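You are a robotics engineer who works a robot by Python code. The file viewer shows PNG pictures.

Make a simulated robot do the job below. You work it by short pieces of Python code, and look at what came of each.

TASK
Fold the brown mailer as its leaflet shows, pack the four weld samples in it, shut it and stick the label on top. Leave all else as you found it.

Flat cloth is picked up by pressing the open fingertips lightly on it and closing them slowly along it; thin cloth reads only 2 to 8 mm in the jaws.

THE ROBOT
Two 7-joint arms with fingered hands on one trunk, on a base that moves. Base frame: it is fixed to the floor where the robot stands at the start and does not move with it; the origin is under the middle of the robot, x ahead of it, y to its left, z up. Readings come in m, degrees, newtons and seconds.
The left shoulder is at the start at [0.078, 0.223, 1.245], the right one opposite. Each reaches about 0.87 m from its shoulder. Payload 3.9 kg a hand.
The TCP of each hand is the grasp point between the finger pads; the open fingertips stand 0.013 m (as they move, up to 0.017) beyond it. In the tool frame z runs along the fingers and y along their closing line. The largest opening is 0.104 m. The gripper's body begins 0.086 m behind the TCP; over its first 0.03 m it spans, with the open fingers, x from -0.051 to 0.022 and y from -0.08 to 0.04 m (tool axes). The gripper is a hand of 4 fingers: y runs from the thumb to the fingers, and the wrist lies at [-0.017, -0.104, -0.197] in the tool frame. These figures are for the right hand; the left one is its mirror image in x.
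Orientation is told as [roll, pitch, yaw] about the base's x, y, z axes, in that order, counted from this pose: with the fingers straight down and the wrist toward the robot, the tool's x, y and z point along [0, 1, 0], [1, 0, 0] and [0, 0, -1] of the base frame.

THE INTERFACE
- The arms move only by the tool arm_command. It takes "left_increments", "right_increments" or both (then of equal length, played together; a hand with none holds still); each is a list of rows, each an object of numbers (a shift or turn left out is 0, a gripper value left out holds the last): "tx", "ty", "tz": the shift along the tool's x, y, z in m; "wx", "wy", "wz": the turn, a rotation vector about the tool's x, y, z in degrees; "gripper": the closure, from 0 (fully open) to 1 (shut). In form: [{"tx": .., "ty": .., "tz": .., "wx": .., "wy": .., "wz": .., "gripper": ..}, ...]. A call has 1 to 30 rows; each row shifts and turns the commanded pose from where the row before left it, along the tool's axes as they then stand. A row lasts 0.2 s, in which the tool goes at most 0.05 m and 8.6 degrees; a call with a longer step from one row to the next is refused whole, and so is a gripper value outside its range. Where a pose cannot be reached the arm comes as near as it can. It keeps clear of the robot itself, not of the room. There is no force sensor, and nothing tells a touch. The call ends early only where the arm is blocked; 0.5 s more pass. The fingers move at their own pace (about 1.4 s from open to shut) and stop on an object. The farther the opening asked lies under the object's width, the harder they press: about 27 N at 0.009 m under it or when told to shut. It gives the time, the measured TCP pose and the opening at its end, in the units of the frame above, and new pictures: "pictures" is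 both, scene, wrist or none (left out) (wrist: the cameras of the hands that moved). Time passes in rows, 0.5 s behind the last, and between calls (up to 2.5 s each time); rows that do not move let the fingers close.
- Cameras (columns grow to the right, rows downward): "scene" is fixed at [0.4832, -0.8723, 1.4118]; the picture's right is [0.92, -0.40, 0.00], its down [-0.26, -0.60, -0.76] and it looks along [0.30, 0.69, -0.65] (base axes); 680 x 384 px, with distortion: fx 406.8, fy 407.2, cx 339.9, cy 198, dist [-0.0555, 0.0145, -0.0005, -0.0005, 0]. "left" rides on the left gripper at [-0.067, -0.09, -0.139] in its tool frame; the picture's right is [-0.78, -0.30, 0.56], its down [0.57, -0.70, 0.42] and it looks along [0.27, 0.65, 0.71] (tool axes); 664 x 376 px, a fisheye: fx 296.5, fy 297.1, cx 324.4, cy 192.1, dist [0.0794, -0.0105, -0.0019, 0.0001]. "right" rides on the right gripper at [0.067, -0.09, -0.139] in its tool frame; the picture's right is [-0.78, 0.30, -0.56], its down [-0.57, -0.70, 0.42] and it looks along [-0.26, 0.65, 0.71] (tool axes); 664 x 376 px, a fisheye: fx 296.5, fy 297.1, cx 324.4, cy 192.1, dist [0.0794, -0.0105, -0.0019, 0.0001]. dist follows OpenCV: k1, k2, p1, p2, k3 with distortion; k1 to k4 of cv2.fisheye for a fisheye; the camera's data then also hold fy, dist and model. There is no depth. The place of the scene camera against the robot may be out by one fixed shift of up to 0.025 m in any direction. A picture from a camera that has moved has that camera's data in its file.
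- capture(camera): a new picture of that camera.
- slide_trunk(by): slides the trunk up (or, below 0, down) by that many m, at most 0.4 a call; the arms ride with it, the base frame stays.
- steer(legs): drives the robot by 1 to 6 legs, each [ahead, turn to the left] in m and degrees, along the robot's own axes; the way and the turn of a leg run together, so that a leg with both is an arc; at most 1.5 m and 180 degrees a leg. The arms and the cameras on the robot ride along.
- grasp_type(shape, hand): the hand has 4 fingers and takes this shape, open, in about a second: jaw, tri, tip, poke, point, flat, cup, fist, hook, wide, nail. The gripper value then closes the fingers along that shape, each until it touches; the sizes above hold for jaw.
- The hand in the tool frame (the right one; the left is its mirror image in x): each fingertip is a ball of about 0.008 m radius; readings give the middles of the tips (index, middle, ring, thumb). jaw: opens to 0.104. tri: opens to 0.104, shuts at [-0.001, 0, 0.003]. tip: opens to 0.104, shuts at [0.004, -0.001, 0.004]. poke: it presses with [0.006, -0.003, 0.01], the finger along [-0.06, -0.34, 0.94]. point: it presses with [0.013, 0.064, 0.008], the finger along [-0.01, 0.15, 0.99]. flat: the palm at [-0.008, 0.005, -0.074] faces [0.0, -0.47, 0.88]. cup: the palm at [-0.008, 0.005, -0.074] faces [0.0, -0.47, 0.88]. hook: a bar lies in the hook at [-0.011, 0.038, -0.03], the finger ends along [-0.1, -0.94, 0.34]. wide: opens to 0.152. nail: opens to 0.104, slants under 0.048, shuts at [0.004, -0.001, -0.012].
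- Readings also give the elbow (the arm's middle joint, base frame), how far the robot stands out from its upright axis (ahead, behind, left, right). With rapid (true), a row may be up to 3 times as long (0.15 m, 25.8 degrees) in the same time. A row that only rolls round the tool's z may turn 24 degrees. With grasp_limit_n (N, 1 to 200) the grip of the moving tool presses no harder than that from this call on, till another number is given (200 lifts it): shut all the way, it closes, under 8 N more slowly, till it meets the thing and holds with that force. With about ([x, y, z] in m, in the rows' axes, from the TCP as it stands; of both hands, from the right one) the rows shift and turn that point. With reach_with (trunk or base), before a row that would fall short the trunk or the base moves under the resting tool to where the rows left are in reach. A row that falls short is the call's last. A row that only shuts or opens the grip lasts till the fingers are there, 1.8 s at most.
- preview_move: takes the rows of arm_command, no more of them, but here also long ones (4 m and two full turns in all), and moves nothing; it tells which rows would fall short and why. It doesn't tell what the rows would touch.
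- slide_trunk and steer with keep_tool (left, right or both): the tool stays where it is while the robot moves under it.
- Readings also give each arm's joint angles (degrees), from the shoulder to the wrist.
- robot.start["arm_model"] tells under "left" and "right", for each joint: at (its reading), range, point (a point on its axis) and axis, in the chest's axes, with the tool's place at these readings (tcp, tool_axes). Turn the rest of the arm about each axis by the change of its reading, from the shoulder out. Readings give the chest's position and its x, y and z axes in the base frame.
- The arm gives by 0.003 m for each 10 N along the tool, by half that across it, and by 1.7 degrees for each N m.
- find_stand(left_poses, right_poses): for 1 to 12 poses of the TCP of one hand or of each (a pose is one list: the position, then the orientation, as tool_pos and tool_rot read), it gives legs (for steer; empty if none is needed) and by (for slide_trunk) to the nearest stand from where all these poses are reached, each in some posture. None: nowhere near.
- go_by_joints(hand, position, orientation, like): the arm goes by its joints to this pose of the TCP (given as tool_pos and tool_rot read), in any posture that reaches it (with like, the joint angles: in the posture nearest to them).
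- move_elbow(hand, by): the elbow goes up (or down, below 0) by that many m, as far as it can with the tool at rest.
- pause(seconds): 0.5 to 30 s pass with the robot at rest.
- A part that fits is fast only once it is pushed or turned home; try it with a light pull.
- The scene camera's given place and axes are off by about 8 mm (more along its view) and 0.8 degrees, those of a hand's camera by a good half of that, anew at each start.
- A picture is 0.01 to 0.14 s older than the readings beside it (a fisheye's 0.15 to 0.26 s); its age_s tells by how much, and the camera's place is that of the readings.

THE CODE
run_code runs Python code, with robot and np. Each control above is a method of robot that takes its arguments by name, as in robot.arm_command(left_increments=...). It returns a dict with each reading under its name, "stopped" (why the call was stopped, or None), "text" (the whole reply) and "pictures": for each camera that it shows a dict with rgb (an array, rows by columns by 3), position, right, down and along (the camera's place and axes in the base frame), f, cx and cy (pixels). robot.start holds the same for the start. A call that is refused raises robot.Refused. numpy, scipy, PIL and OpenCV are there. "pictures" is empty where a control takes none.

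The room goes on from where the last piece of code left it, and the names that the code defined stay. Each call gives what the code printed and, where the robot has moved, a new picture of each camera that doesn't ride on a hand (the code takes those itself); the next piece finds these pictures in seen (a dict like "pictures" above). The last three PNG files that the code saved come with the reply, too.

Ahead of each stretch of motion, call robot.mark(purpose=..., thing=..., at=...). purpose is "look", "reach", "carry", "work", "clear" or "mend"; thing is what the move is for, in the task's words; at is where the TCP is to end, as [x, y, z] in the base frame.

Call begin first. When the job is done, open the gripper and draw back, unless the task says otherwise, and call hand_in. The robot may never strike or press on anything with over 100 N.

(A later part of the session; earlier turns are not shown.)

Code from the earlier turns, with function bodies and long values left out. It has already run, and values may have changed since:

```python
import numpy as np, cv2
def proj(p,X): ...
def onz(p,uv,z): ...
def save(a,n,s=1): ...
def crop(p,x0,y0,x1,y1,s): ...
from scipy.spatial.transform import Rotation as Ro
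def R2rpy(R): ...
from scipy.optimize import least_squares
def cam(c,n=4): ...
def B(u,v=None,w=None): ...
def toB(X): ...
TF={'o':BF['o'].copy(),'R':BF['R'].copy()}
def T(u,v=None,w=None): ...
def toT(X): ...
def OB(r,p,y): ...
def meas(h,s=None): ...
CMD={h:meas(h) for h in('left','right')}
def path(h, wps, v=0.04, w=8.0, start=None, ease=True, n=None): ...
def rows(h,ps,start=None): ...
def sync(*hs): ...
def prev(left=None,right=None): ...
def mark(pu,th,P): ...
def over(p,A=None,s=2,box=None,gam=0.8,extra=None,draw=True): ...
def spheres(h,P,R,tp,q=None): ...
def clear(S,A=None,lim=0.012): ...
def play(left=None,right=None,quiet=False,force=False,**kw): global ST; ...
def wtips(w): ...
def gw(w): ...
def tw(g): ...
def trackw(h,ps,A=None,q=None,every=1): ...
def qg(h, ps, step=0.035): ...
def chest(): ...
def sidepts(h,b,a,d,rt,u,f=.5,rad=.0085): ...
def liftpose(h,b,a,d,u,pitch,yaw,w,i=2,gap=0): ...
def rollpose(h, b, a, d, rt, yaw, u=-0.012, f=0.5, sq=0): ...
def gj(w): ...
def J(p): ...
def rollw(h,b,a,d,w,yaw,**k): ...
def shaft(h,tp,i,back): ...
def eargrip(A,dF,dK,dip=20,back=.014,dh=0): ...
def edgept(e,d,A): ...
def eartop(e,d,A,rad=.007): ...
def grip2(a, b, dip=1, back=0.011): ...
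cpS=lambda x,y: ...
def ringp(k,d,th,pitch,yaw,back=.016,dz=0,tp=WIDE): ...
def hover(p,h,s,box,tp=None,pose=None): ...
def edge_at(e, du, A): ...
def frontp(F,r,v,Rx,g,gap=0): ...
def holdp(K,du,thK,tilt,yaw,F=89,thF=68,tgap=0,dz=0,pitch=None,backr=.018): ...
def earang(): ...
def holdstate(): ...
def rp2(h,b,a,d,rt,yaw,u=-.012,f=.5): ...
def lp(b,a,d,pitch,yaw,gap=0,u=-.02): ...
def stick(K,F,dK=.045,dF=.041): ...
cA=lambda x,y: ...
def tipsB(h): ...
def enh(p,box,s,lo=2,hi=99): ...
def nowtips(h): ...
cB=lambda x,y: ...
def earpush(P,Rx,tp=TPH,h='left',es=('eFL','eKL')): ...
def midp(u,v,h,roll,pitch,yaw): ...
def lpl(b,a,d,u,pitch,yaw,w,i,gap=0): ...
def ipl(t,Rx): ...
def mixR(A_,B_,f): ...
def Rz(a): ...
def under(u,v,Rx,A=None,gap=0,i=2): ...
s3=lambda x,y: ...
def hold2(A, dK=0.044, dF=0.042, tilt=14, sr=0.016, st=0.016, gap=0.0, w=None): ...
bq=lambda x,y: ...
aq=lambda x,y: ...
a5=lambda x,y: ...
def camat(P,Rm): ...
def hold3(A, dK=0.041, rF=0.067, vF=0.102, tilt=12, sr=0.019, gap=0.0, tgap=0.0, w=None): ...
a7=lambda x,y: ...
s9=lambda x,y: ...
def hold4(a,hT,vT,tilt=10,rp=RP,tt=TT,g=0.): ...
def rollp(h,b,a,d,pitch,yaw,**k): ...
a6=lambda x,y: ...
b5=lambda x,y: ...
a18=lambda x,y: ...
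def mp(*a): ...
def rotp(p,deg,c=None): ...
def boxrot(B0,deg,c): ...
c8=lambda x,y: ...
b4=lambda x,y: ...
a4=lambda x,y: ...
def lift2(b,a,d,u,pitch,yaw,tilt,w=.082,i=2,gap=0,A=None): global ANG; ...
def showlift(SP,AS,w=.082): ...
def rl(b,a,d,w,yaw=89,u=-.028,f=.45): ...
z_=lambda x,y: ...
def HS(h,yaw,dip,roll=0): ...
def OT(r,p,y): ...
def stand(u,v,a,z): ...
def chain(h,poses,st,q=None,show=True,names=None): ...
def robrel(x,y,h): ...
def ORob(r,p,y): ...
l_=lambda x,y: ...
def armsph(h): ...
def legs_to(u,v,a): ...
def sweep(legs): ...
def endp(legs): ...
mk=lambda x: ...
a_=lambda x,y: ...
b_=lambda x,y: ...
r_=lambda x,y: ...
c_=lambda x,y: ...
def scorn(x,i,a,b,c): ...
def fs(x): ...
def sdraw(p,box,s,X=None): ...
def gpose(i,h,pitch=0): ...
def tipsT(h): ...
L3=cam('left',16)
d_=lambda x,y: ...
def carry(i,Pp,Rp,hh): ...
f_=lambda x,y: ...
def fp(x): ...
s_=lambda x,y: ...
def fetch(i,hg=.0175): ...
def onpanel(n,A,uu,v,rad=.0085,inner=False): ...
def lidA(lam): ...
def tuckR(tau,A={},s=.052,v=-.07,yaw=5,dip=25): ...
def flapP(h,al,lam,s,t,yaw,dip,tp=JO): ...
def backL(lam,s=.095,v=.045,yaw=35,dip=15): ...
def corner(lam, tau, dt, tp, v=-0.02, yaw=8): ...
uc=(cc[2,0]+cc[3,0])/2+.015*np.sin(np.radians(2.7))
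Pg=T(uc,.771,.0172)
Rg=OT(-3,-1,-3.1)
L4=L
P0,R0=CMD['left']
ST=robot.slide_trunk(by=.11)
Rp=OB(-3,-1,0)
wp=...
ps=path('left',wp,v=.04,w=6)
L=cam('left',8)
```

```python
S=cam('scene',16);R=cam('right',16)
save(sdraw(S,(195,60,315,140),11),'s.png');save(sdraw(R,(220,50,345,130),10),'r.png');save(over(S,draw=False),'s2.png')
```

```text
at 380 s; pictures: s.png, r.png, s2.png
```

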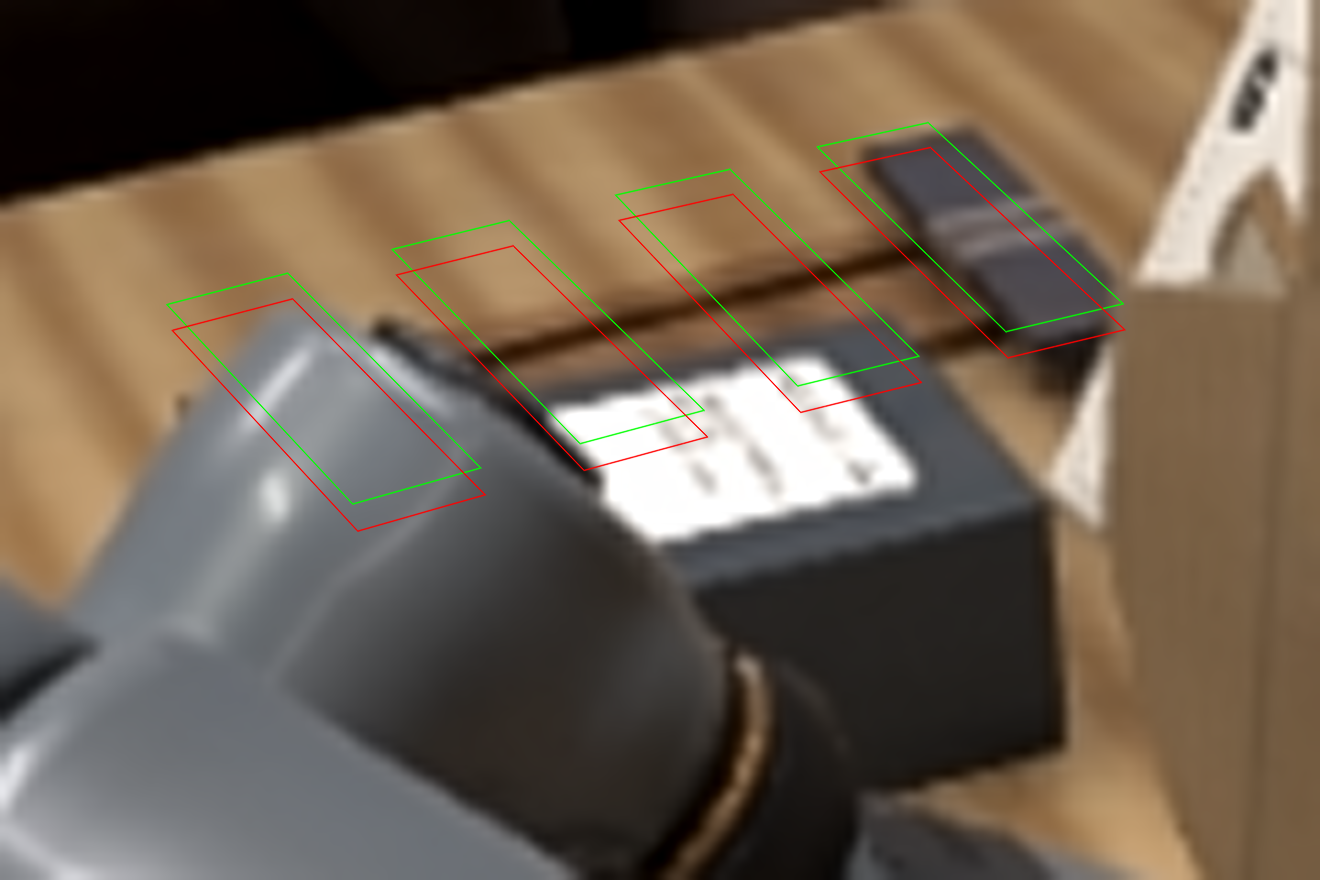

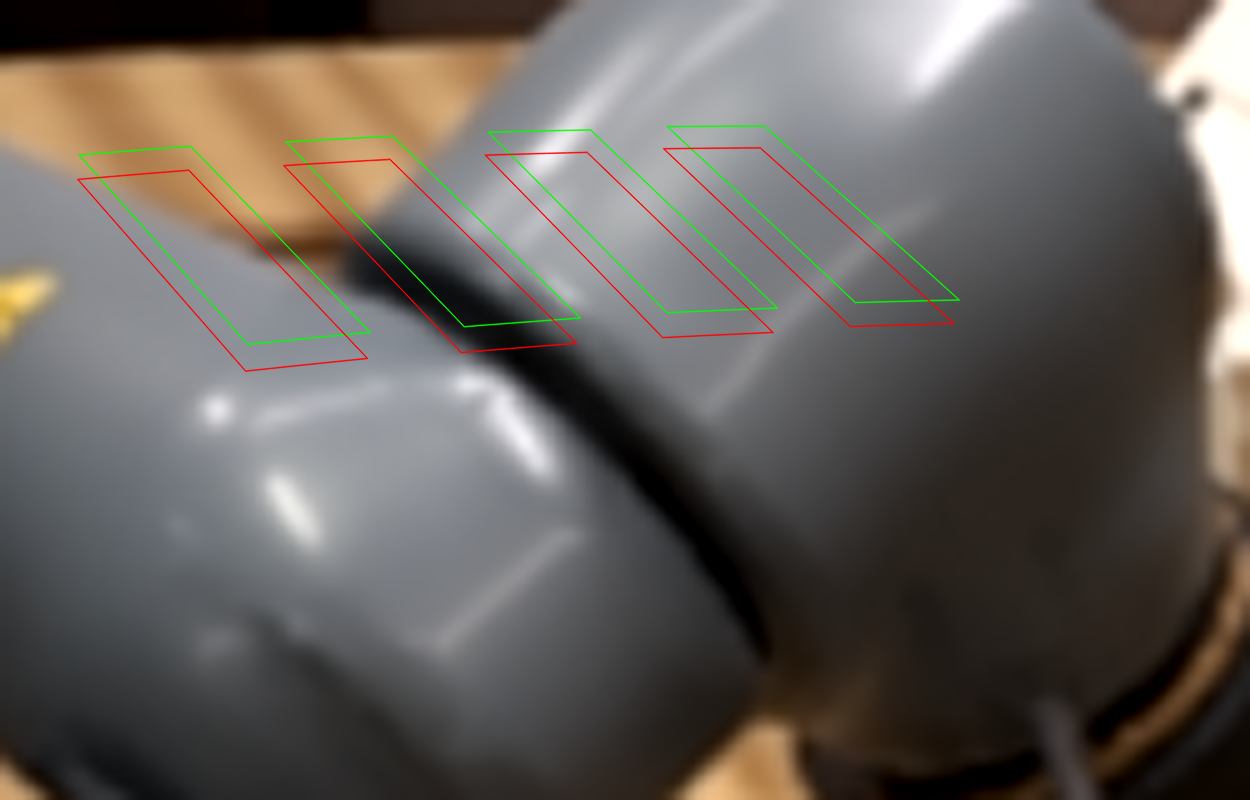

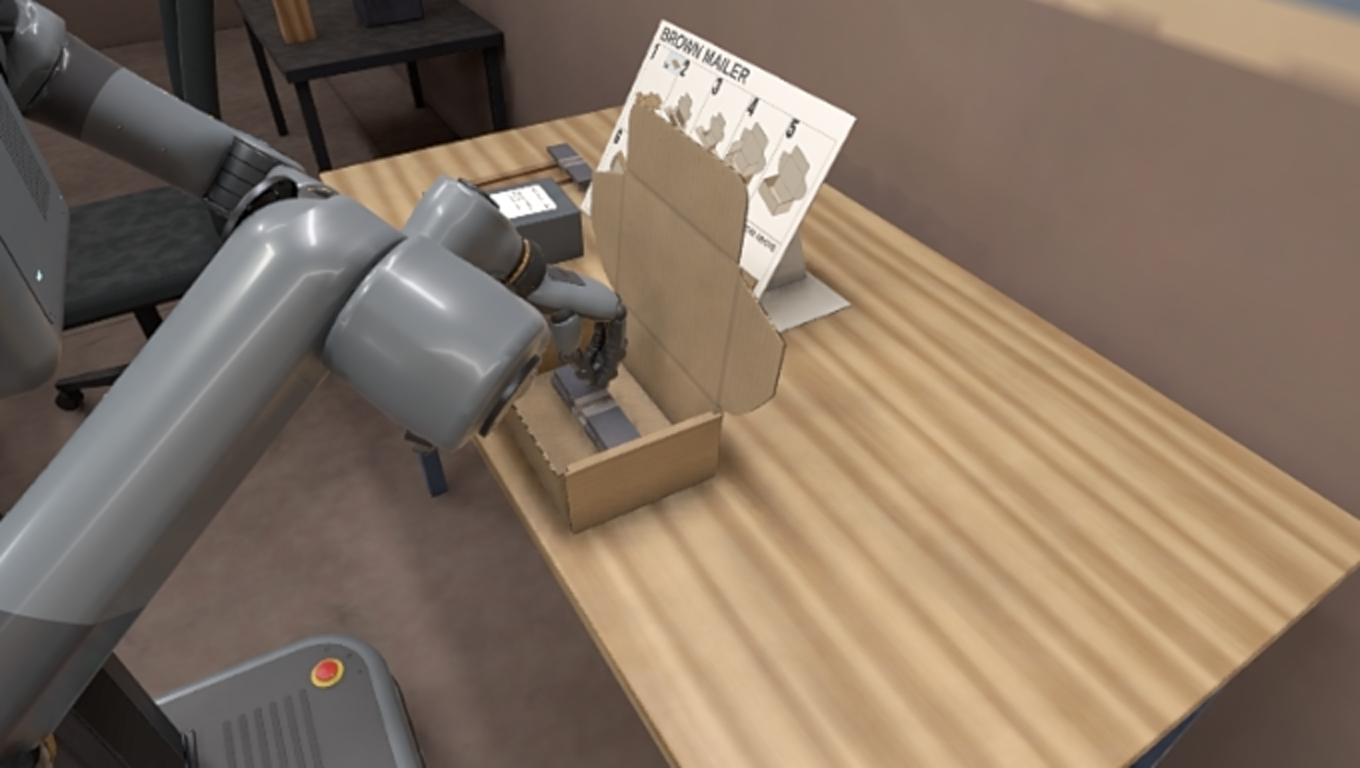

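```python
tp4=np.array([[0.2093,0.7586,0.0153],[0.2113,0.7785,0.0141],[0.217,0.799,0.0176],[0.1618,0.7722,0.0144]])
def balls(p,box,s,tips,a=None):
    a=enh(p,box,s,lo=0,hi=70) if a is None else a
    for X in tips:
        q=(proj(p,X)[0]-box[:2]+.5)*s-.5;d=np.linalg.norm(X-p['position']);r=.008/d*p['f']*s
        cv2.circle(a,(int(q[0]),int(q[1])),int(r),(0,255,0),1,cv2.LINE_AA);cv2.drawMarker(a,(int(q[0]),int(q[1])),(255,0,0),cv2.MARKER_CROSS,9,1)
    return a
save(balls(L4,(265,175,385,325),8,T(tp4)),'l4.png')
P,Rm=meas('left');L=cam('left',8);save(balls(L,(265,175,385,325),8,[P+Rm@np.array(t) for t in ST['left_fingertips']]),'l.png')
tp3=np.array([[0.0067,0.767,0.0417],[0.0052,0.788,0.0416],[0.0045,0.8091,0.0448],[-0.0673,0.7747,0.0433]]);save(balls(L3,(265,175,385,345),7,T(tp3)),'l3.png')
pts=[(748,190,1,-1,0),(872,375,-1,-1,0),(888,402,-1,-1,1),(60,835,-1,1,0),(505,598,-1,-.212,0),(430,398,1,-.212,0),(293,480,1,.212,0),(100,842,-1,1,1)]
def fp2(x,p=L4):
    Rm=Ro.from_euler('xyz',x[3:],degrees=True).as_matrix()
    return np.concatenate([proj(p,T(x[:3]+Rm@[a*.019,b*.0735,.00475-c*.0095]))[0]-f_(u,v) for u,v,a,b,c in pts])
s=least_squares(fp2,[.185,.772,.015,0,0,0],x_scale=[.001]*3+[1]*3);print(s.x,np.round(s.fun,1))
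```

```text
[ 0.1864  0.7738  0.0134 -0.6147  2.9878 -4.7188] [ 0.  -0.   0.  -0.4  0.3  0.7  0.2 -1.  -0.1 -0.8  1.3 -1.1 -2.3  2.6  0.5  0. ]
at 380 s; pictures: l4.png, l.png, l3.png
```

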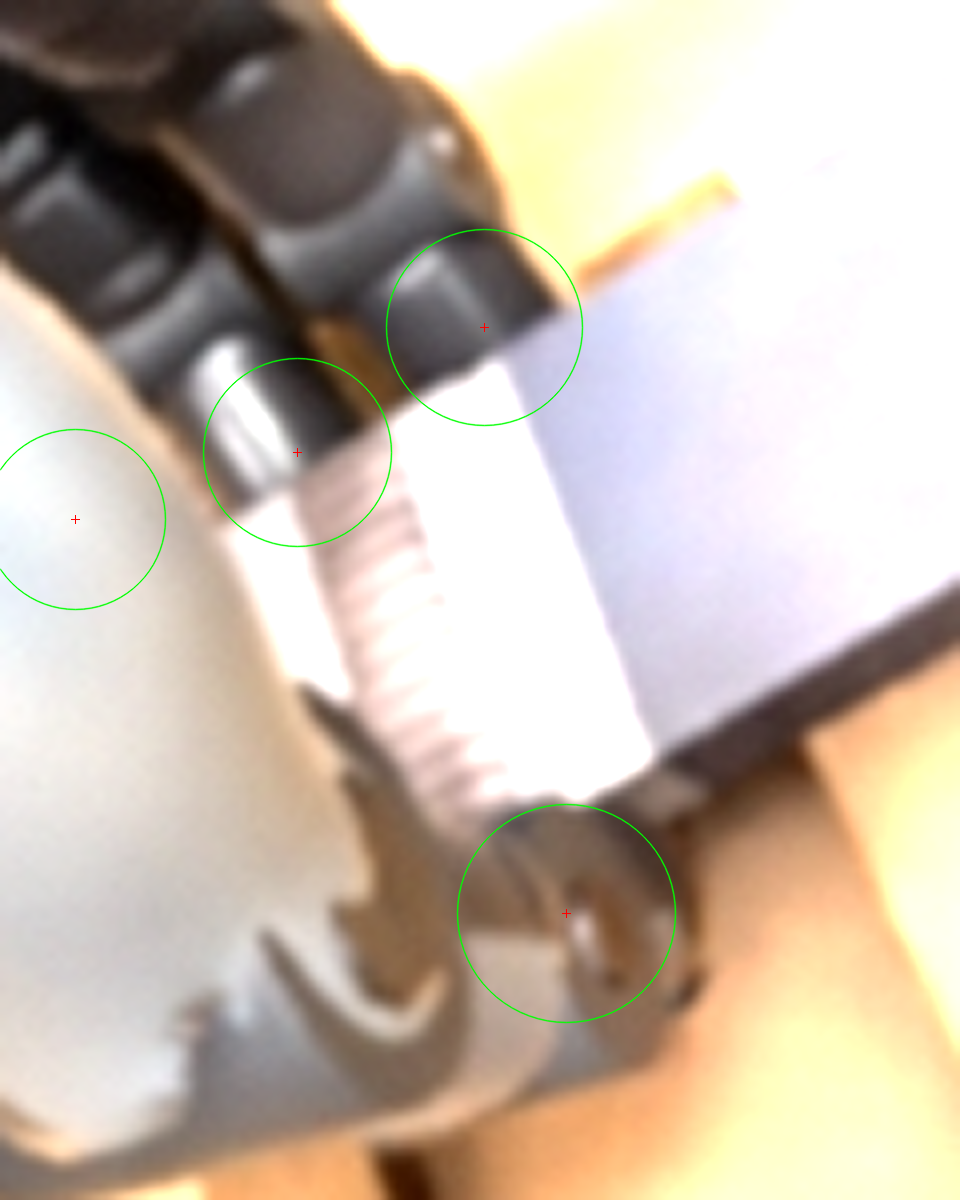

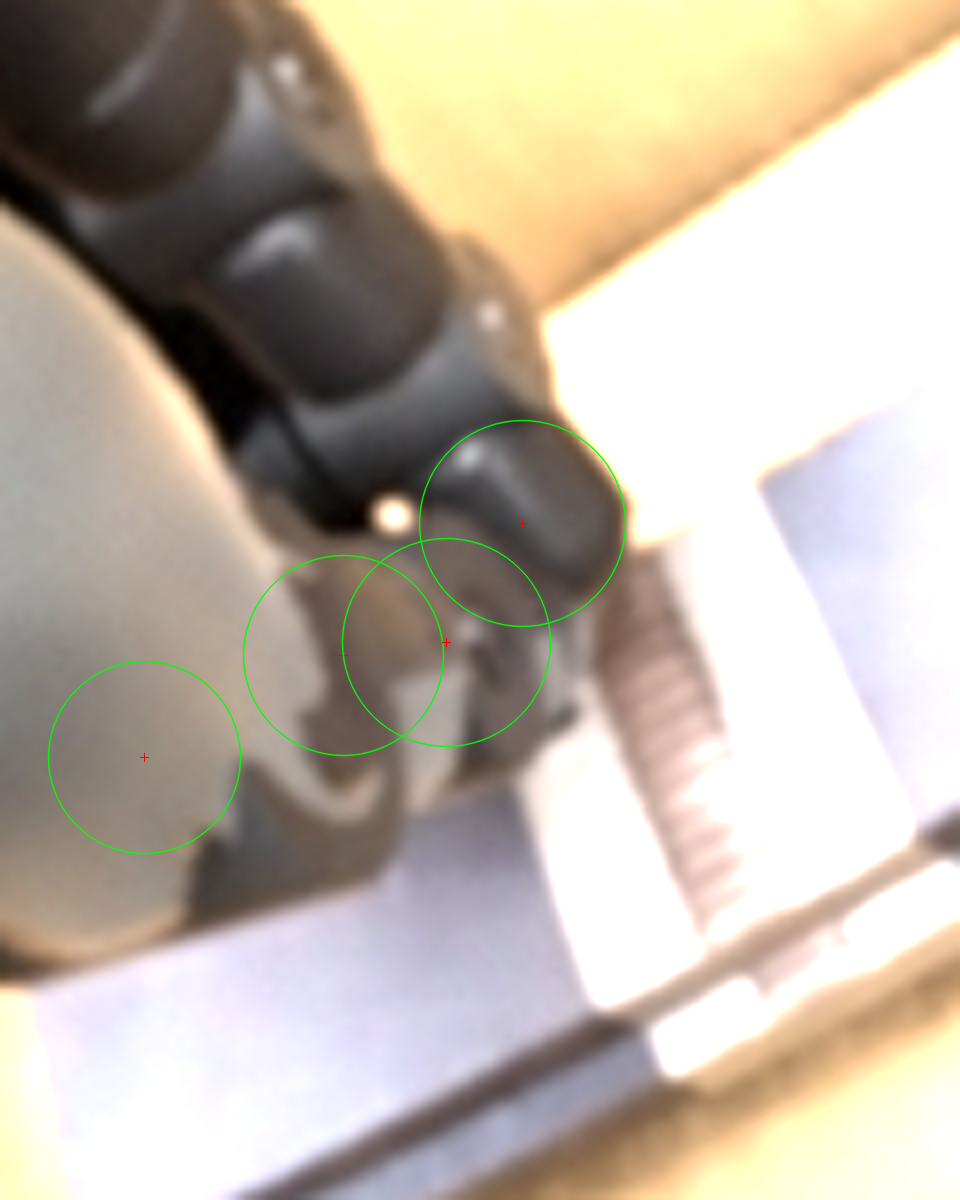

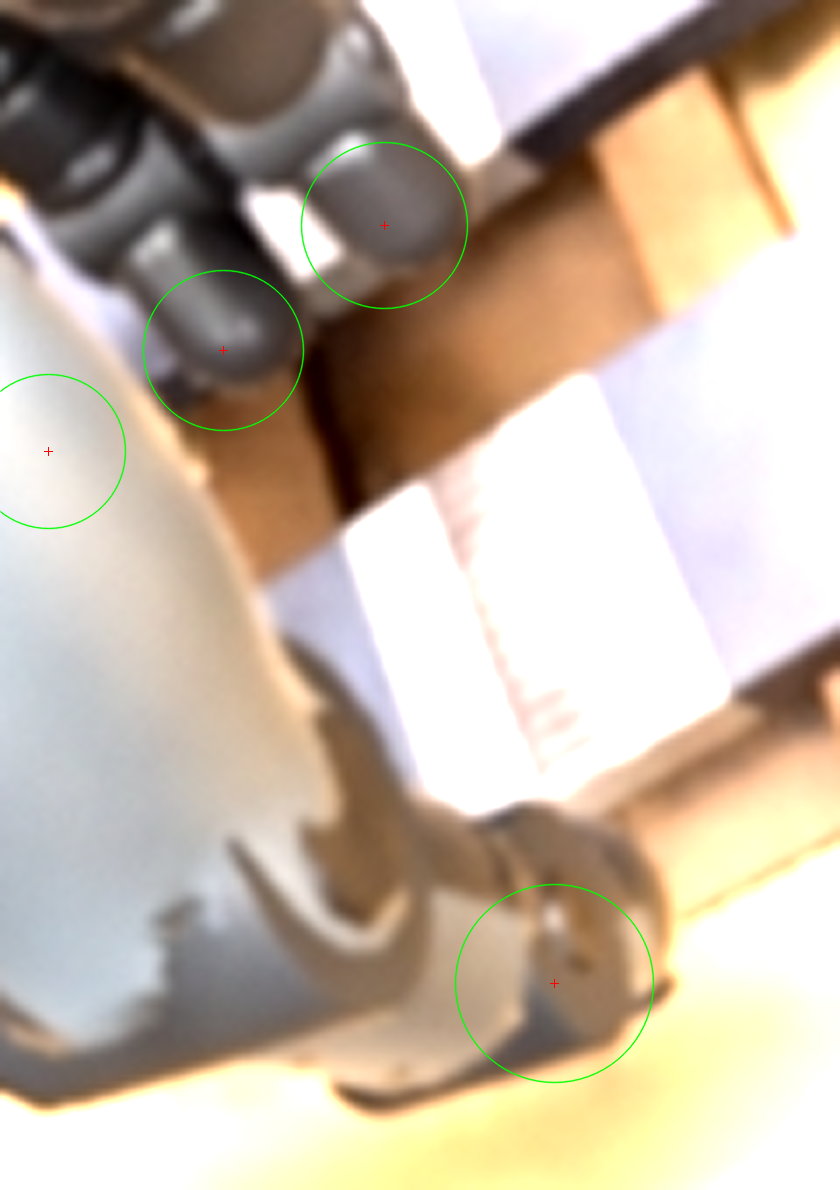

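```python
cc=np.array([toT(onz(S,z_(*p),.80))[0] for p in[(865,150),(975,125),(1035,345)]]);c0=np.array([toT(onz(S,z_(*p),.80))[0] for p in[(828,157),(938,128),(1008,345)]]);print(cc-c0)
rx,ry,ra=ST['robot x, y, heading'];c_now,Rch=chest()
for z in(1.055,1.04):
    st=(np.array([c_now[0],c_now[1],z]),Rch);print(z)
    poses=[(T(.12,.76,.10),OT(0,-4,-3)),(T(.195,.767,.0125),OT(0,-1,-3)),(T(.18,.765,.07),OT(0,-2,-3)),(T(.07,.72,.125),OT(0,-10,-3)),(T(.02,.58,.135),OT(0,-16,-6)),(T(-.02,.44,.135),OT(0,-16,-10)),(B(0,.13,.135),OB(0,-14,-6)),(B(.003,.02,.115),OB(0,-8,-2)),(B(.007,.003,.07),OB(0,-2,0)),(B(.007,.003,.04),OB(0,0,0))]
    q=np.array([8,71,-10,106,57,-55,27.])
    for P,Rm in poses:
        q,_=chain('left',[(P,Rm)],st,q=q)
        DZ=z-c_now[2];print('     ',clear(spheres('left',P,Rm,wtips(.036),q),lim=.035));DZ=0
    Sr=armsph('right');Sr[:,2]+=z-c_now[2];print('R',clear(Sr,lim=.08))
```

```text
[[ 0.0121 -0.0014  0.    ]
 [ 0.011  -0.0041  0.    ]
 [ 0.0067 -0.0041  0.    ]]
1.055
  0 [40, 66, -22, 79, 64, -63, 12] e0.000 m42 elbow T [-0.34  0.77  0.21]
      
  0 [66, 43, -35, 25, 68, -52, -14] e0.000 m22 elbow T [-0.24  0.66  0.24]
      table:1(#7)
  0 [57, 53, -29, 50, 62, -60, -1] e0.000 m39 elbow T [-0.27  0.71  0.22]
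      
  0 [23, 75, -13, 102, 60, -59, 26] e0.000 m42 elbow T [-0.4   0.81  0.22]
      
  0 [19, 73, -17, 125, 41, -62, 48] e0.000 m19 elbow T [-0.41  0.81  0.2 ]
      
  0 [35, 61, -36, 133, 29, -77, 60] e0.000 m11 elbow T [-0.34  0.76  0.18]
      
  0 [53, 45, -54, 131, 23, -94, 74] e0.000 m10 elbow T [-0.27  0.68  0.17]
      SL:33(#46) spL:33(#46)
  0 [69, 28, -66, 113, 30, -99, 87] e0.000 m16 elbow T [-0.22  0.57  0.21]
      
  0 [71, 25, -71, 106, 36, -95, 90] e0.000 m18 elbow T [-0.22  0.56  0.21]
      K:34(#17) lid:30(#16)
  0 [72, 26, -75, 105, 38, -91, 93] e0.000 m22 elbow T [-0.22  0.56  0.21]
      floor:26(#7) K:26(#16) lid:27(#29) table:28(#7)
R F:46(#33) eFR:48(#33) SR:47(#33) spR:51(#33) IR:55(#33)
1.04
  0 [41, 67, -22, 79, 64, -64, 12] e0.000 m42 elbow T [-0.34  0.77  0.2 ]
      
  0 [65, 45, -35, 29, 67, -54, -11] e0.000 m27 elbow T [-0.24  0.67  0.22]
      table:1(#7)
  0 [58, 54, -31, 50, 64, -61, -1] e0.000 m40 elbow T [-0.27  0.71  0.22]
      
  0 [25, 77, -14, 102, 62, -58, 27] e0.000 m42 elbow T [-0.4   0.81  0.22]
      
  0 [22, 76, -17, 125, 44, -62, 50] e0.000 m18 elbow T [-0.41  0.81  0.2 ]
      
  0 [38, 64, -36, 133, 32, -77, 61] e0.000 m11 elbow T [-0.34  0.77  0.18]
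      
  0 [57, 47, -55, 132, 27, -94, 76] e0.000 m10 elbow T [-0.26  0.68  0.18]
      SL:33(#46) spL:33(#46)
  0 [74, 30, -67, 114, 35, -98, 89] e0.000 m15 elbow T [-0.21  0.58  0.22]
      
  0 [76, 27, -72, 107, 41, -94, 93] e0.000 m19 elbow T [-0.21  0.56  0.22]
      K:34(#17) lid:30(#16)
  0 [77, 28, -76, 106, 42, -90, 95] e0.000 m23 elbow T [-0.21  0.56  0.22]
      floor:26(#7) K:26(#16) lid:27(#29) table:28(#7)
R F:43(#32) eFR:45(#32) SR:44(#31) spR:47(#31) IR:52(#31) table:74(#33)
at 380 s; pictures: none, as the robot has not moved
```

```python
P0,R0=CMD['left'];b0=toB(P0)
wp=[(B(0,.025,.125),OB(0,-2,0),gw(.02),.04),(B(-.003,.13,.15),OB(0,-4,0),gw(.04),.048),(T(-.03,.60,.175),OT(0,-4,0),gw(.06),.048),(T(.07,.745,.19),OT(0,-3,-2),None,.048),(T(.19,.768,.19),OT(0,-1,-3),None,.04)]
ps=qg('left',path('left',wp,v=.04,w=6),step=.03);trackw('left',ps,every=4)
mark('mend','fourth weld sample, which slipped back onto the rails',T(.194,.768,.0125))
play(left=ps,quiet=True)
ST=robot.slide_trunk(by=-.143);sync();print(ST['stopped'],ST['chest position'])
print(toT(meas('left')[0]),R2rpy(TF['R'].T@meas('left')[1]));print(tipsT('left'))
L=cam('left',8);save(enh(L,(240,120,480,340),5),'l.png')
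```

```text
0 [[0.016, -0.004, 0.083], [0.016, 0.034, 0.085], [-0.006, 0.004, 0.083]] [ 44.  13. -63.  96.   8. -89.  77.] e0.000 m26 
4 [[0.025, 0.124, 0.148], [0.025, 0.165, 0.152], [-0.032, 0.133, 0.146]] [ 41.  37. -57. 122.  15. -93.  74.] e0.000 m21 
8 [[0.041, 0.294, 0.165], [0.039, 0.336, 0.169], [-0.028, 0.301, 0.162]] [ 27.  67. -40. 132.  30. -76.  68.] e0.000 m11 
12 [[0.08, 0.456, 0.179], [0.078, 0.499, 0.183], [0.004, 0.463, 0.176]] [ 14.  87. -24. 121.  50. -53.  52.] e0.000 m23 
16 [[0.185, 0.565, 0.188], [0.185, 0.608, 0.192], [0.109, 0.574, 0.187]] [ 37.  73. -33.  84.  68. -54.  19.] e0.000 m59 
19 [[0.274, 0.582, 0.187], [0.274, 0.624, 0.191], [0.198, 0.592, 0.187]] [ 63.  52. -40.  39.  71. -56.  -5.] e0.000 m37 
None [0.1201, -0.1928, 1.0472]
[0.19   0.7728 0.0499] [ 0.     -1.     -2.9412]
[[0.2268 0.761  0.0462]
 [0.2283 0.7822 0.047 ]
 [0.229  0.8037 0.0509]
 [0.1514 0.7747 0.0464]]
at 387 s; pictures: scene, l.png
```

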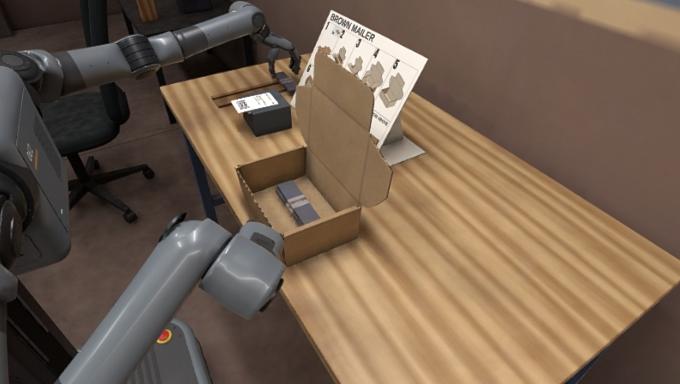

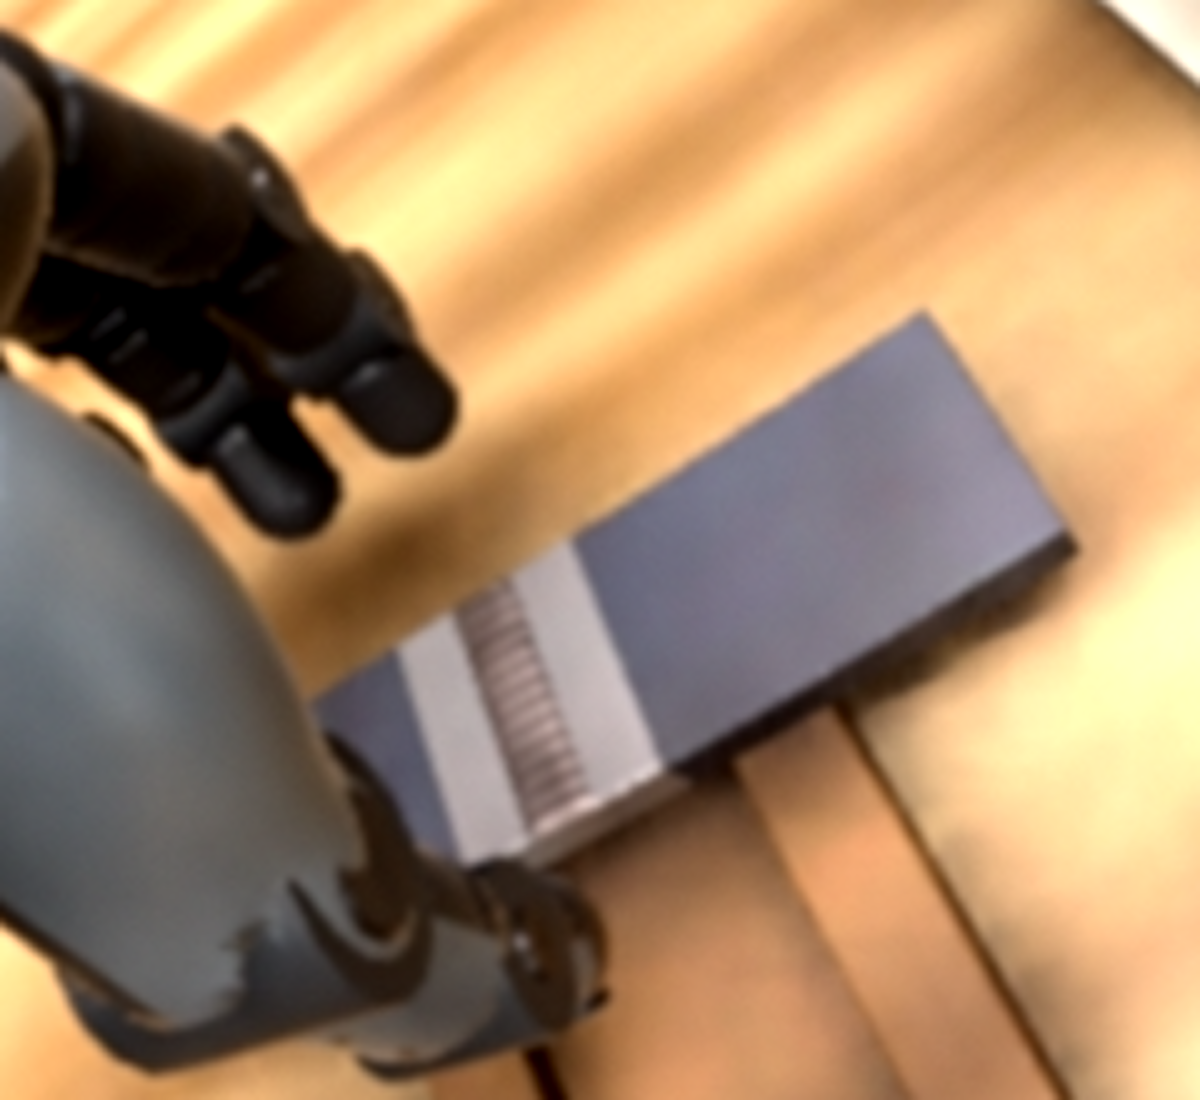

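```python
cc=np.array([toT(onz(L,d_(*p),.799))[0] for p in[(925,308),(1068,528),(665,768),(570,538),(395,652)]]);print(cc)
yaw=-np.degrees(np.arctan2(cc[4,0]-cc[0,0],cc[4,1]-cc[0,1]));uc=(cc[2,0]+cc[3,0])/2-.0155*np.sin(np.radians(yaw));vc=(cc[3,1]+cc[4,1])/2+.001;print(yaw,uc,vc)
Pg=T(uc-.001,vc-.0005,.0128);Rg=OT(-1.5,-.5,yaw)
ps=path('left',[(Pg+[0,0,.016],Rg,None,.014),(Pg,Rg,None,.009)],v=.012,w=5)+[(Pg,Rg,1.0)]
play(left=ps,grasp_limit_n=30)
print(toT(meas('left')[0]));print(tipsT('left'))
L=cam('left',8);save(enh(L,(220,120,480,350),4),'l.png');L5=L
```

```text
[[0.2056 0.6964 0.019 ]
 [0.1679 0.6998 0.019 ]
 [0.1731 0.7584 0.019 ]
 [0.2108 0.7551 0.019 ]
 [0.2129 0.7871 0.019 ]]
-4.637618591944773 0.1932334213035456 0.7721359364620475
Traceback (most recent call last):
  File "code316", line 6, in <module>
    play(left=ps,grasp_limit_n=30)
    ~~~~^^^^^^^^^^^^^^^^^^^^^^^^^^
  File "code46", line 15, in play
    if 'every row is in reach' not in t: raise RuntimeError('preview: '+t.split('\n')[0])
                                         ^^^^^^^^^^^^^^^^^^^^^^^^^^^^^^^^^^^^^^^^^^^^^^^^
RuntimeError: preview: left hand would fall short: row 4 (row 4: the arm is stretched; short by 0.007 m and 0.0 degrees; the last pose is in reach with the trunk moved by -0.05 m; with reach_with the robot looks for a place from which the rows are in reach)
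at 387 s; pictures: scene
```

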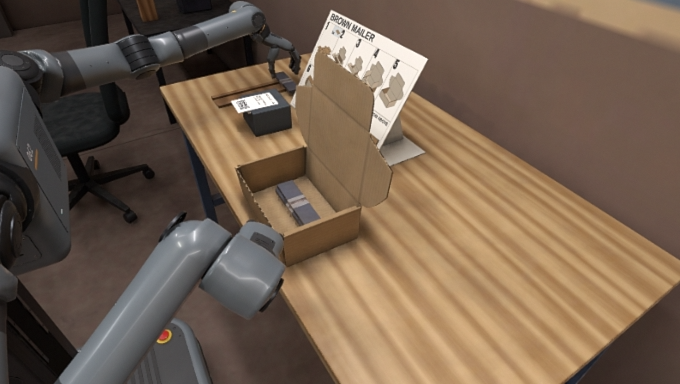

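```python
for rr,pt in((0,-2),(0,-2.5),(0,-3.5)):
    Rg=OT(rr,pt,yaw+.6);Pg=T(uc-.001,vc-.0005,.0125)
    ps=path('left',[(Pg+[0,0,.016],Rg,None,.014),(Pg,Rg,None,.009)],v=.012,w=5)+[(Pg,Rg,1.0)]
    t=robot.preview_move(left_increments=rows('left',ps))['text'];print(rr,pt,t.split('\n')[0][:120])
```

```text
0 -2 every row is in reach
0 -2.5 every row is in reach
0 -3.5 every row is in reach
at 387 s; pictures: scene
```

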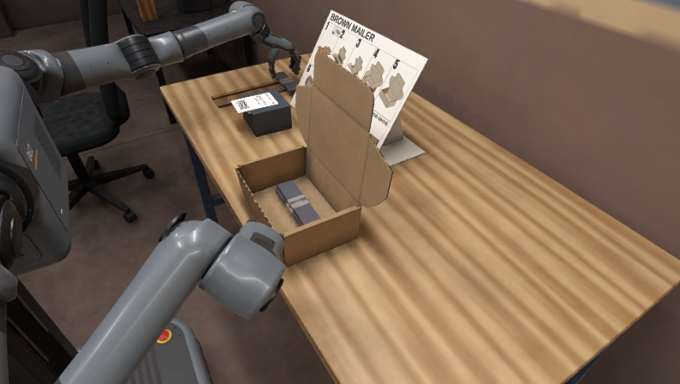

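```python
Rg=OT(0,-2.5,yaw+.6);Pg=T(uc-.001,vc-.0005,.0122)
ps=path('left',[(Pg+[0,0,.016],Rg,None,.014),(Pg,Rg,None,.009)],v=.012,w=5)+[(Pg,Rg,1.0)]
play(left=ps,grasp_limit_n=30)
print(toT(meas('left')[0]));print(tipsT('left'))
L=cam('left',8);save(enh(L,(220,120,480,350),4),'l.png');L5=L
```

```text
left B [0.237  0.5931 0.0162] err mm [-1.1 -2.3  4. ] deg 0.4 w 0.0317 q [61.4, 44.8, -26.2, 31.5, 61.5, -54.8, -13.7]
right B [-0.1725 -0.162   0.0963] err mm [ 0.1 -0.6 -0.9] deg 0.2 w 0.0589 q [-18.8, 56.8, 32.3, 136.0, 109.9, -82.2, -8.5]
[0.191  0.7694 0.0162]
[[0.2134 0.7587 0.0144]
 [0.2153 0.7789 0.013 ]
 [0.2176 0.7992 0.017 ]
 [0.1661 0.7721 0.0135]]
at 391 s; pictures: scene, l.png
```

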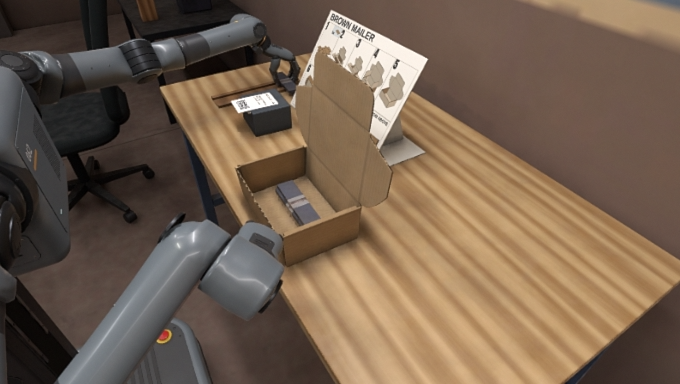

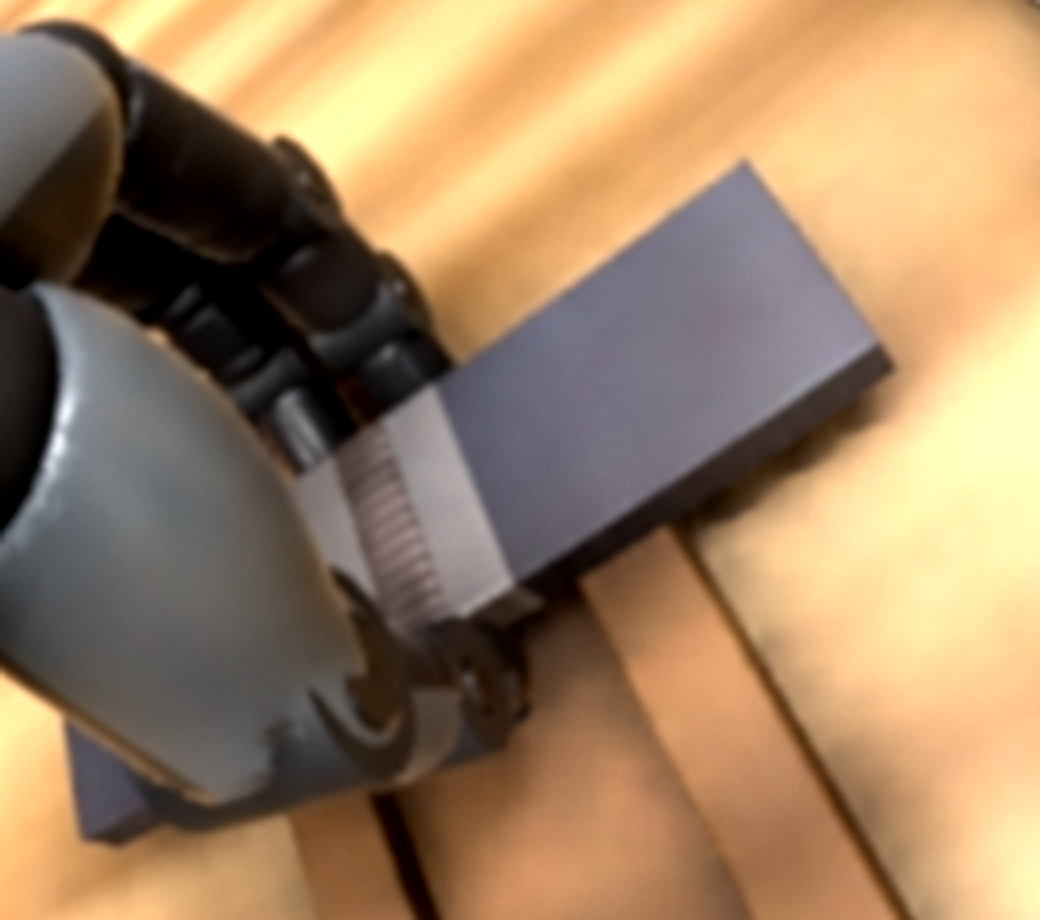

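```python
P0,R0=CMD['left']
play(left=[(P0+TF['R']@[-.0015*k,0,z],R0,1.0) for k,z in enumerate((.005,.011,.016))])
print(tipsT('left'));La=cam('left',8)
ST=robot.pause(seconds=3);print(ST['left_gripper_width'],tipsT('left'));Lb=cam('left',8)
def diffim(a,b,box,s):
    A=crop(a,*box,s).mean(2);Bb=crop(b,*box,s).mean(2);k=255/np.percentile(A,90);return np.clip(np.dstack([A,Bb,Bb])*k,0,255).astype(np.uint8)
save(diffim(L5,La,(220,120,480,350),4),'d1.png');save(diffim(La,Lb,(220,120,480,350),4),'d2.png')
```

```text
left B [0.2349 0.5952 0.0261] err mm [-0.2  0.  -2.1] deg 0.4 w 0.0305 q [58.8, 46.9, -25.0, 37.7, 60.4, -57.0, -10.7]
right B [-0.1713 -0.1605  0.0967] err mm [ 1.3  0.9 -0.5] deg 0.1 w 0.0589 q [-18.8, 56.8, 32.3, 136.0, 110.0, -82.2, -8.4]
[[0.2114 0.7602 0.0229]
 [0.2137 0.7809 0.0231]
 [0.2157 0.8014 0.0268]
 [0.1644 0.7738 0.0231]]
0.0305 [[0.2116 0.7602 0.0227]
 [0.2139 0.7809 0.0229]
 [0.2158 0.8014 0.0266]
 [0.1646 0.7738 0.0229]]
at 396 s; pictures: scene, d1.png, d2.png
```

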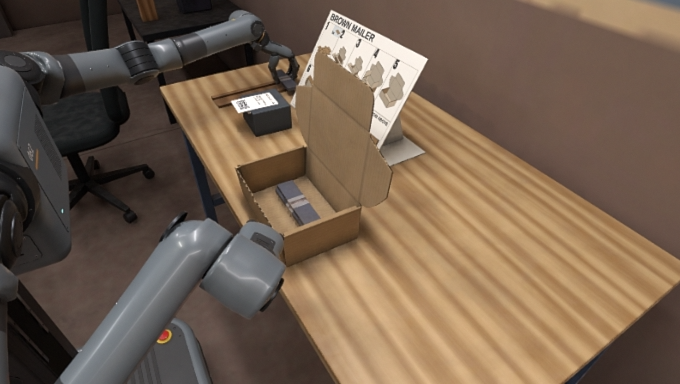

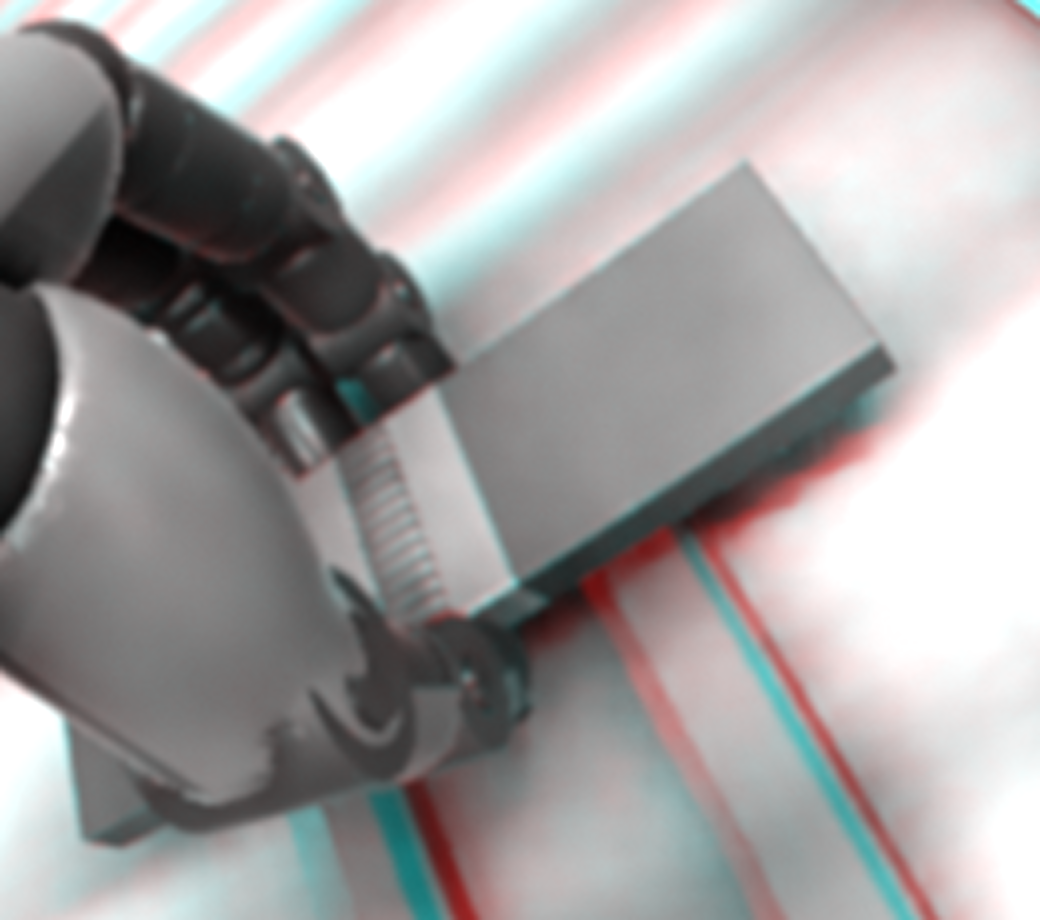

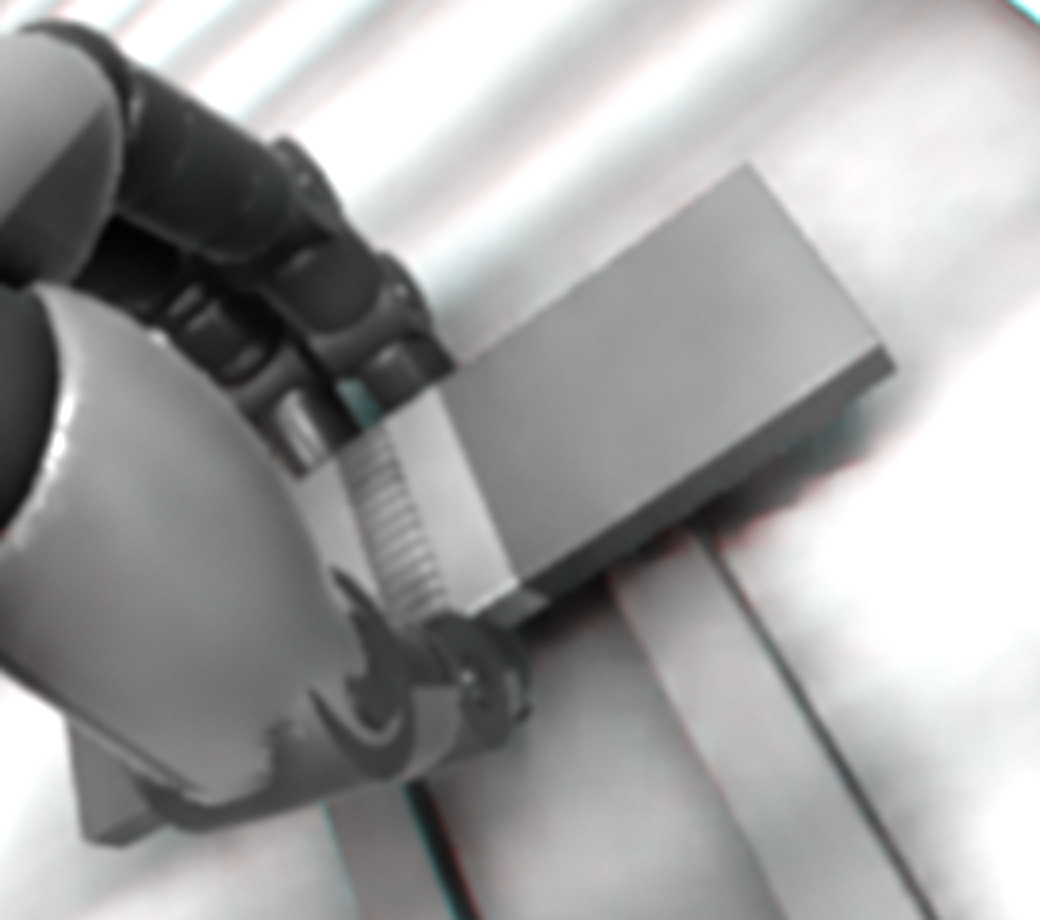

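```python
wp=[(T(.17,.768,.055),OT(0,-3,-4),None,.02),(T(.06,.745,.105),OT(0,-5,-4),None,.032),(T(.0,.62,.125),OT(0,-9,-6),None,.035),(T(-.025,.44,.13),OT(0,-12,-8),None,.035),(B(0,.13,.13),OB(0,-11,-4),None,.035),(B(.004,.02,.112),OB(0,-7,-1),None,.03),(B(.008,.002,.062),OB(0,-2.5,0),None,.02)]
ps=path('left',wp,v=.03,w=4);print(len(ps));trackw('left',[(p[0],p[1],gw(.036)) for p in ps],every=3);prev(left=ps)
mark('carry','fourth weld sample',B(.008,.002,.038))
play(left=ps[:6]);print(tipsT('left'))
Lc=cam('left',8);save(diffim(La,Lc,(220,120,480,350),4),'d2.png')
```

```text
26
0 [[0.257, 0.585, 0.034], [0.258, 0.625, 0.038], [0.205, 0.595, 0.033]] [ 56.  49. -24.  44.  59. -58.  -7.] e0.000 m41 
3 [[0.193, 0.571, 0.08], [0.194, 0.612, 0.084], [0.141, 0.581, 0.078]] [ 38.  62. -17.  78.  60. -65.   8.] e0.000 m50 
6 [[0.116, 0.535, 0.11], [0.117, 0.575, 0.114], [0.064, 0.545, 0.106]] [ 18.  74.  -6. 104.  63. -64.  22.] e0.000 m39 
9 [[0.08, 0.428, 0.125], [0.081, 0.468, 0.129], [0.028, 0.439, 0.118]] [ 15.  77.  -8. 123.  54. -65.  41.] e0.000 m20 
12 [[0.07, 0.324, 0.13], [0.072, 0.364, 0.134], [0.019, 0.337, 0.122]] [ 29.  72. -25. 131.  43. -72.  55.] e0.000 m13 
15 [[0.057, 0.22, 0.131], [0.06, 0.26, 0.135], [0.006, 0.233, 0.122]] [ 45.  62. -43. 133.  34. -83.  67.] e0.000 m11 
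18 [[0.026, 0.121, 0.131], [0.028, 0.162, 0.135], [-0.026, 0.134, 0.123]] [ 61.  50. -59. 131.  32. -93.  81.] e0.000 m12 
21 [[0.029, 0.025, 0.118], [0.03, 0.065, 0.122], [-0.023, 0.035, 0.112]] [ 79.  36. -73. 117.  40. -93.  94.] e0.000 m21 
24 [[0.033, -0.006, 0.072], [0.033, 0.034, 0.076], [-0.019, 0.003, 0.07]] [ 86.  31. -82. 109.  47. -87. 100.] e0.000 m28 
25 [[0.034, -0.007, 0.059], [0.034, 0.034, 0.063], [-0.019, 0.002, 0.059]] [ 86.  31. -84. 108.  47. -85. 101.] e0.000 m30 
26 rows: every row is in reach
left fingertips at the last pose, as now bent (base frame): [[0.692, -0.247, 0.837], [0.69, -0.227, 0.837], [0.688, -0.206, 0.841], [0.643, -0.243, 0.837]]
left B [0.1077 0.5618 0.099 ] err mm [-0.7 -1.1 -5.6] deg 0.2 w 0.0307 q [22.9, 67.6, -6.3, 96.8, 60.3, -67.9, 16.0]
right B [-0.1714 -0.1604  0.0965] err mm [ 1.2  1.  -0.7] deg 0.1 w 0.0589 q [-18.6, 56.9, 32.6, 136.0, 110.2, -82.4, -8.2]
[[0.0828 0.7331 0.0969]
 [0.0842 0.754  0.0973]
 [0.0868 0.7743 0.1009]
 [0.0356 0.7475 0.0951]]
at 397 s; pictures: scene, d2.png
```

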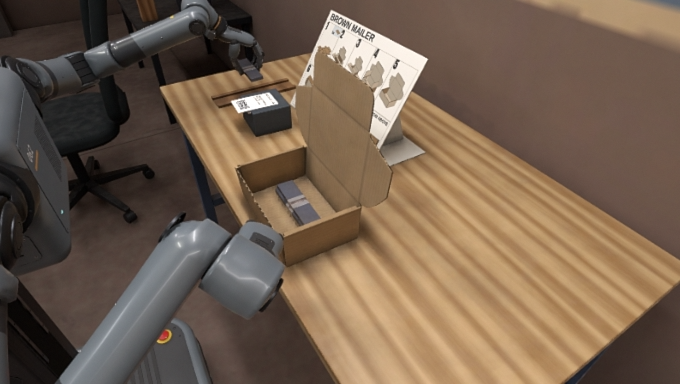

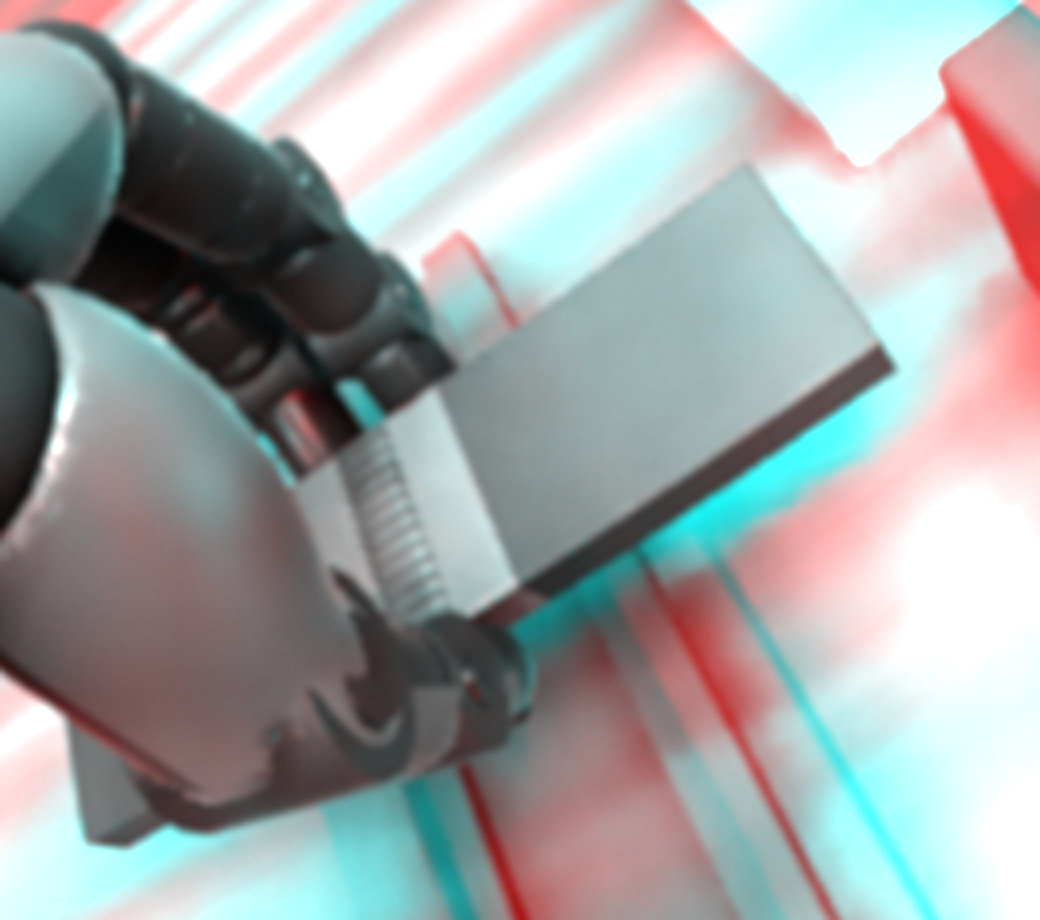

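```python
ps2=[(p[0]+[0,0,.008*min(1,(i+1)/2)],p[1],p[2]) for i,p in enumerate(ps[6:])]
play(left=ps2);print(tipsB('left'))
Lc=cam('left',8);save(diffim(La,Lc,(220,120,480,350),4),'d2.png');L=Lc;save(enh(L,(220,120,480,350),4),'l.png')
```

```text
left B [0.0069 0.002  0.0677] err mm [-1.1 -0.  -2.3] deg 0.5 w 0.0298 q [59.9, 16.8, -59.9, 104.1, 23.5, -101.4, 79.0]
right B [-0.1714 -0.1609  0.0963] err mm [ 1.3  0.5 -0.9] deg 0.1 w 0.0589 q [-18.7, 56.8, 32.4, 136.0, 110.0, -82.3, -8.4]
[[ 0.0299 -0.0079  0.0645]
 [ 0.0298  0.0135  0.0652]
 [ 0.0295  0.0325  0.0687]
 [-0.0181  0.0035  0.0649]]
at 401 s; pictures: scene, d2.png, l.png
```

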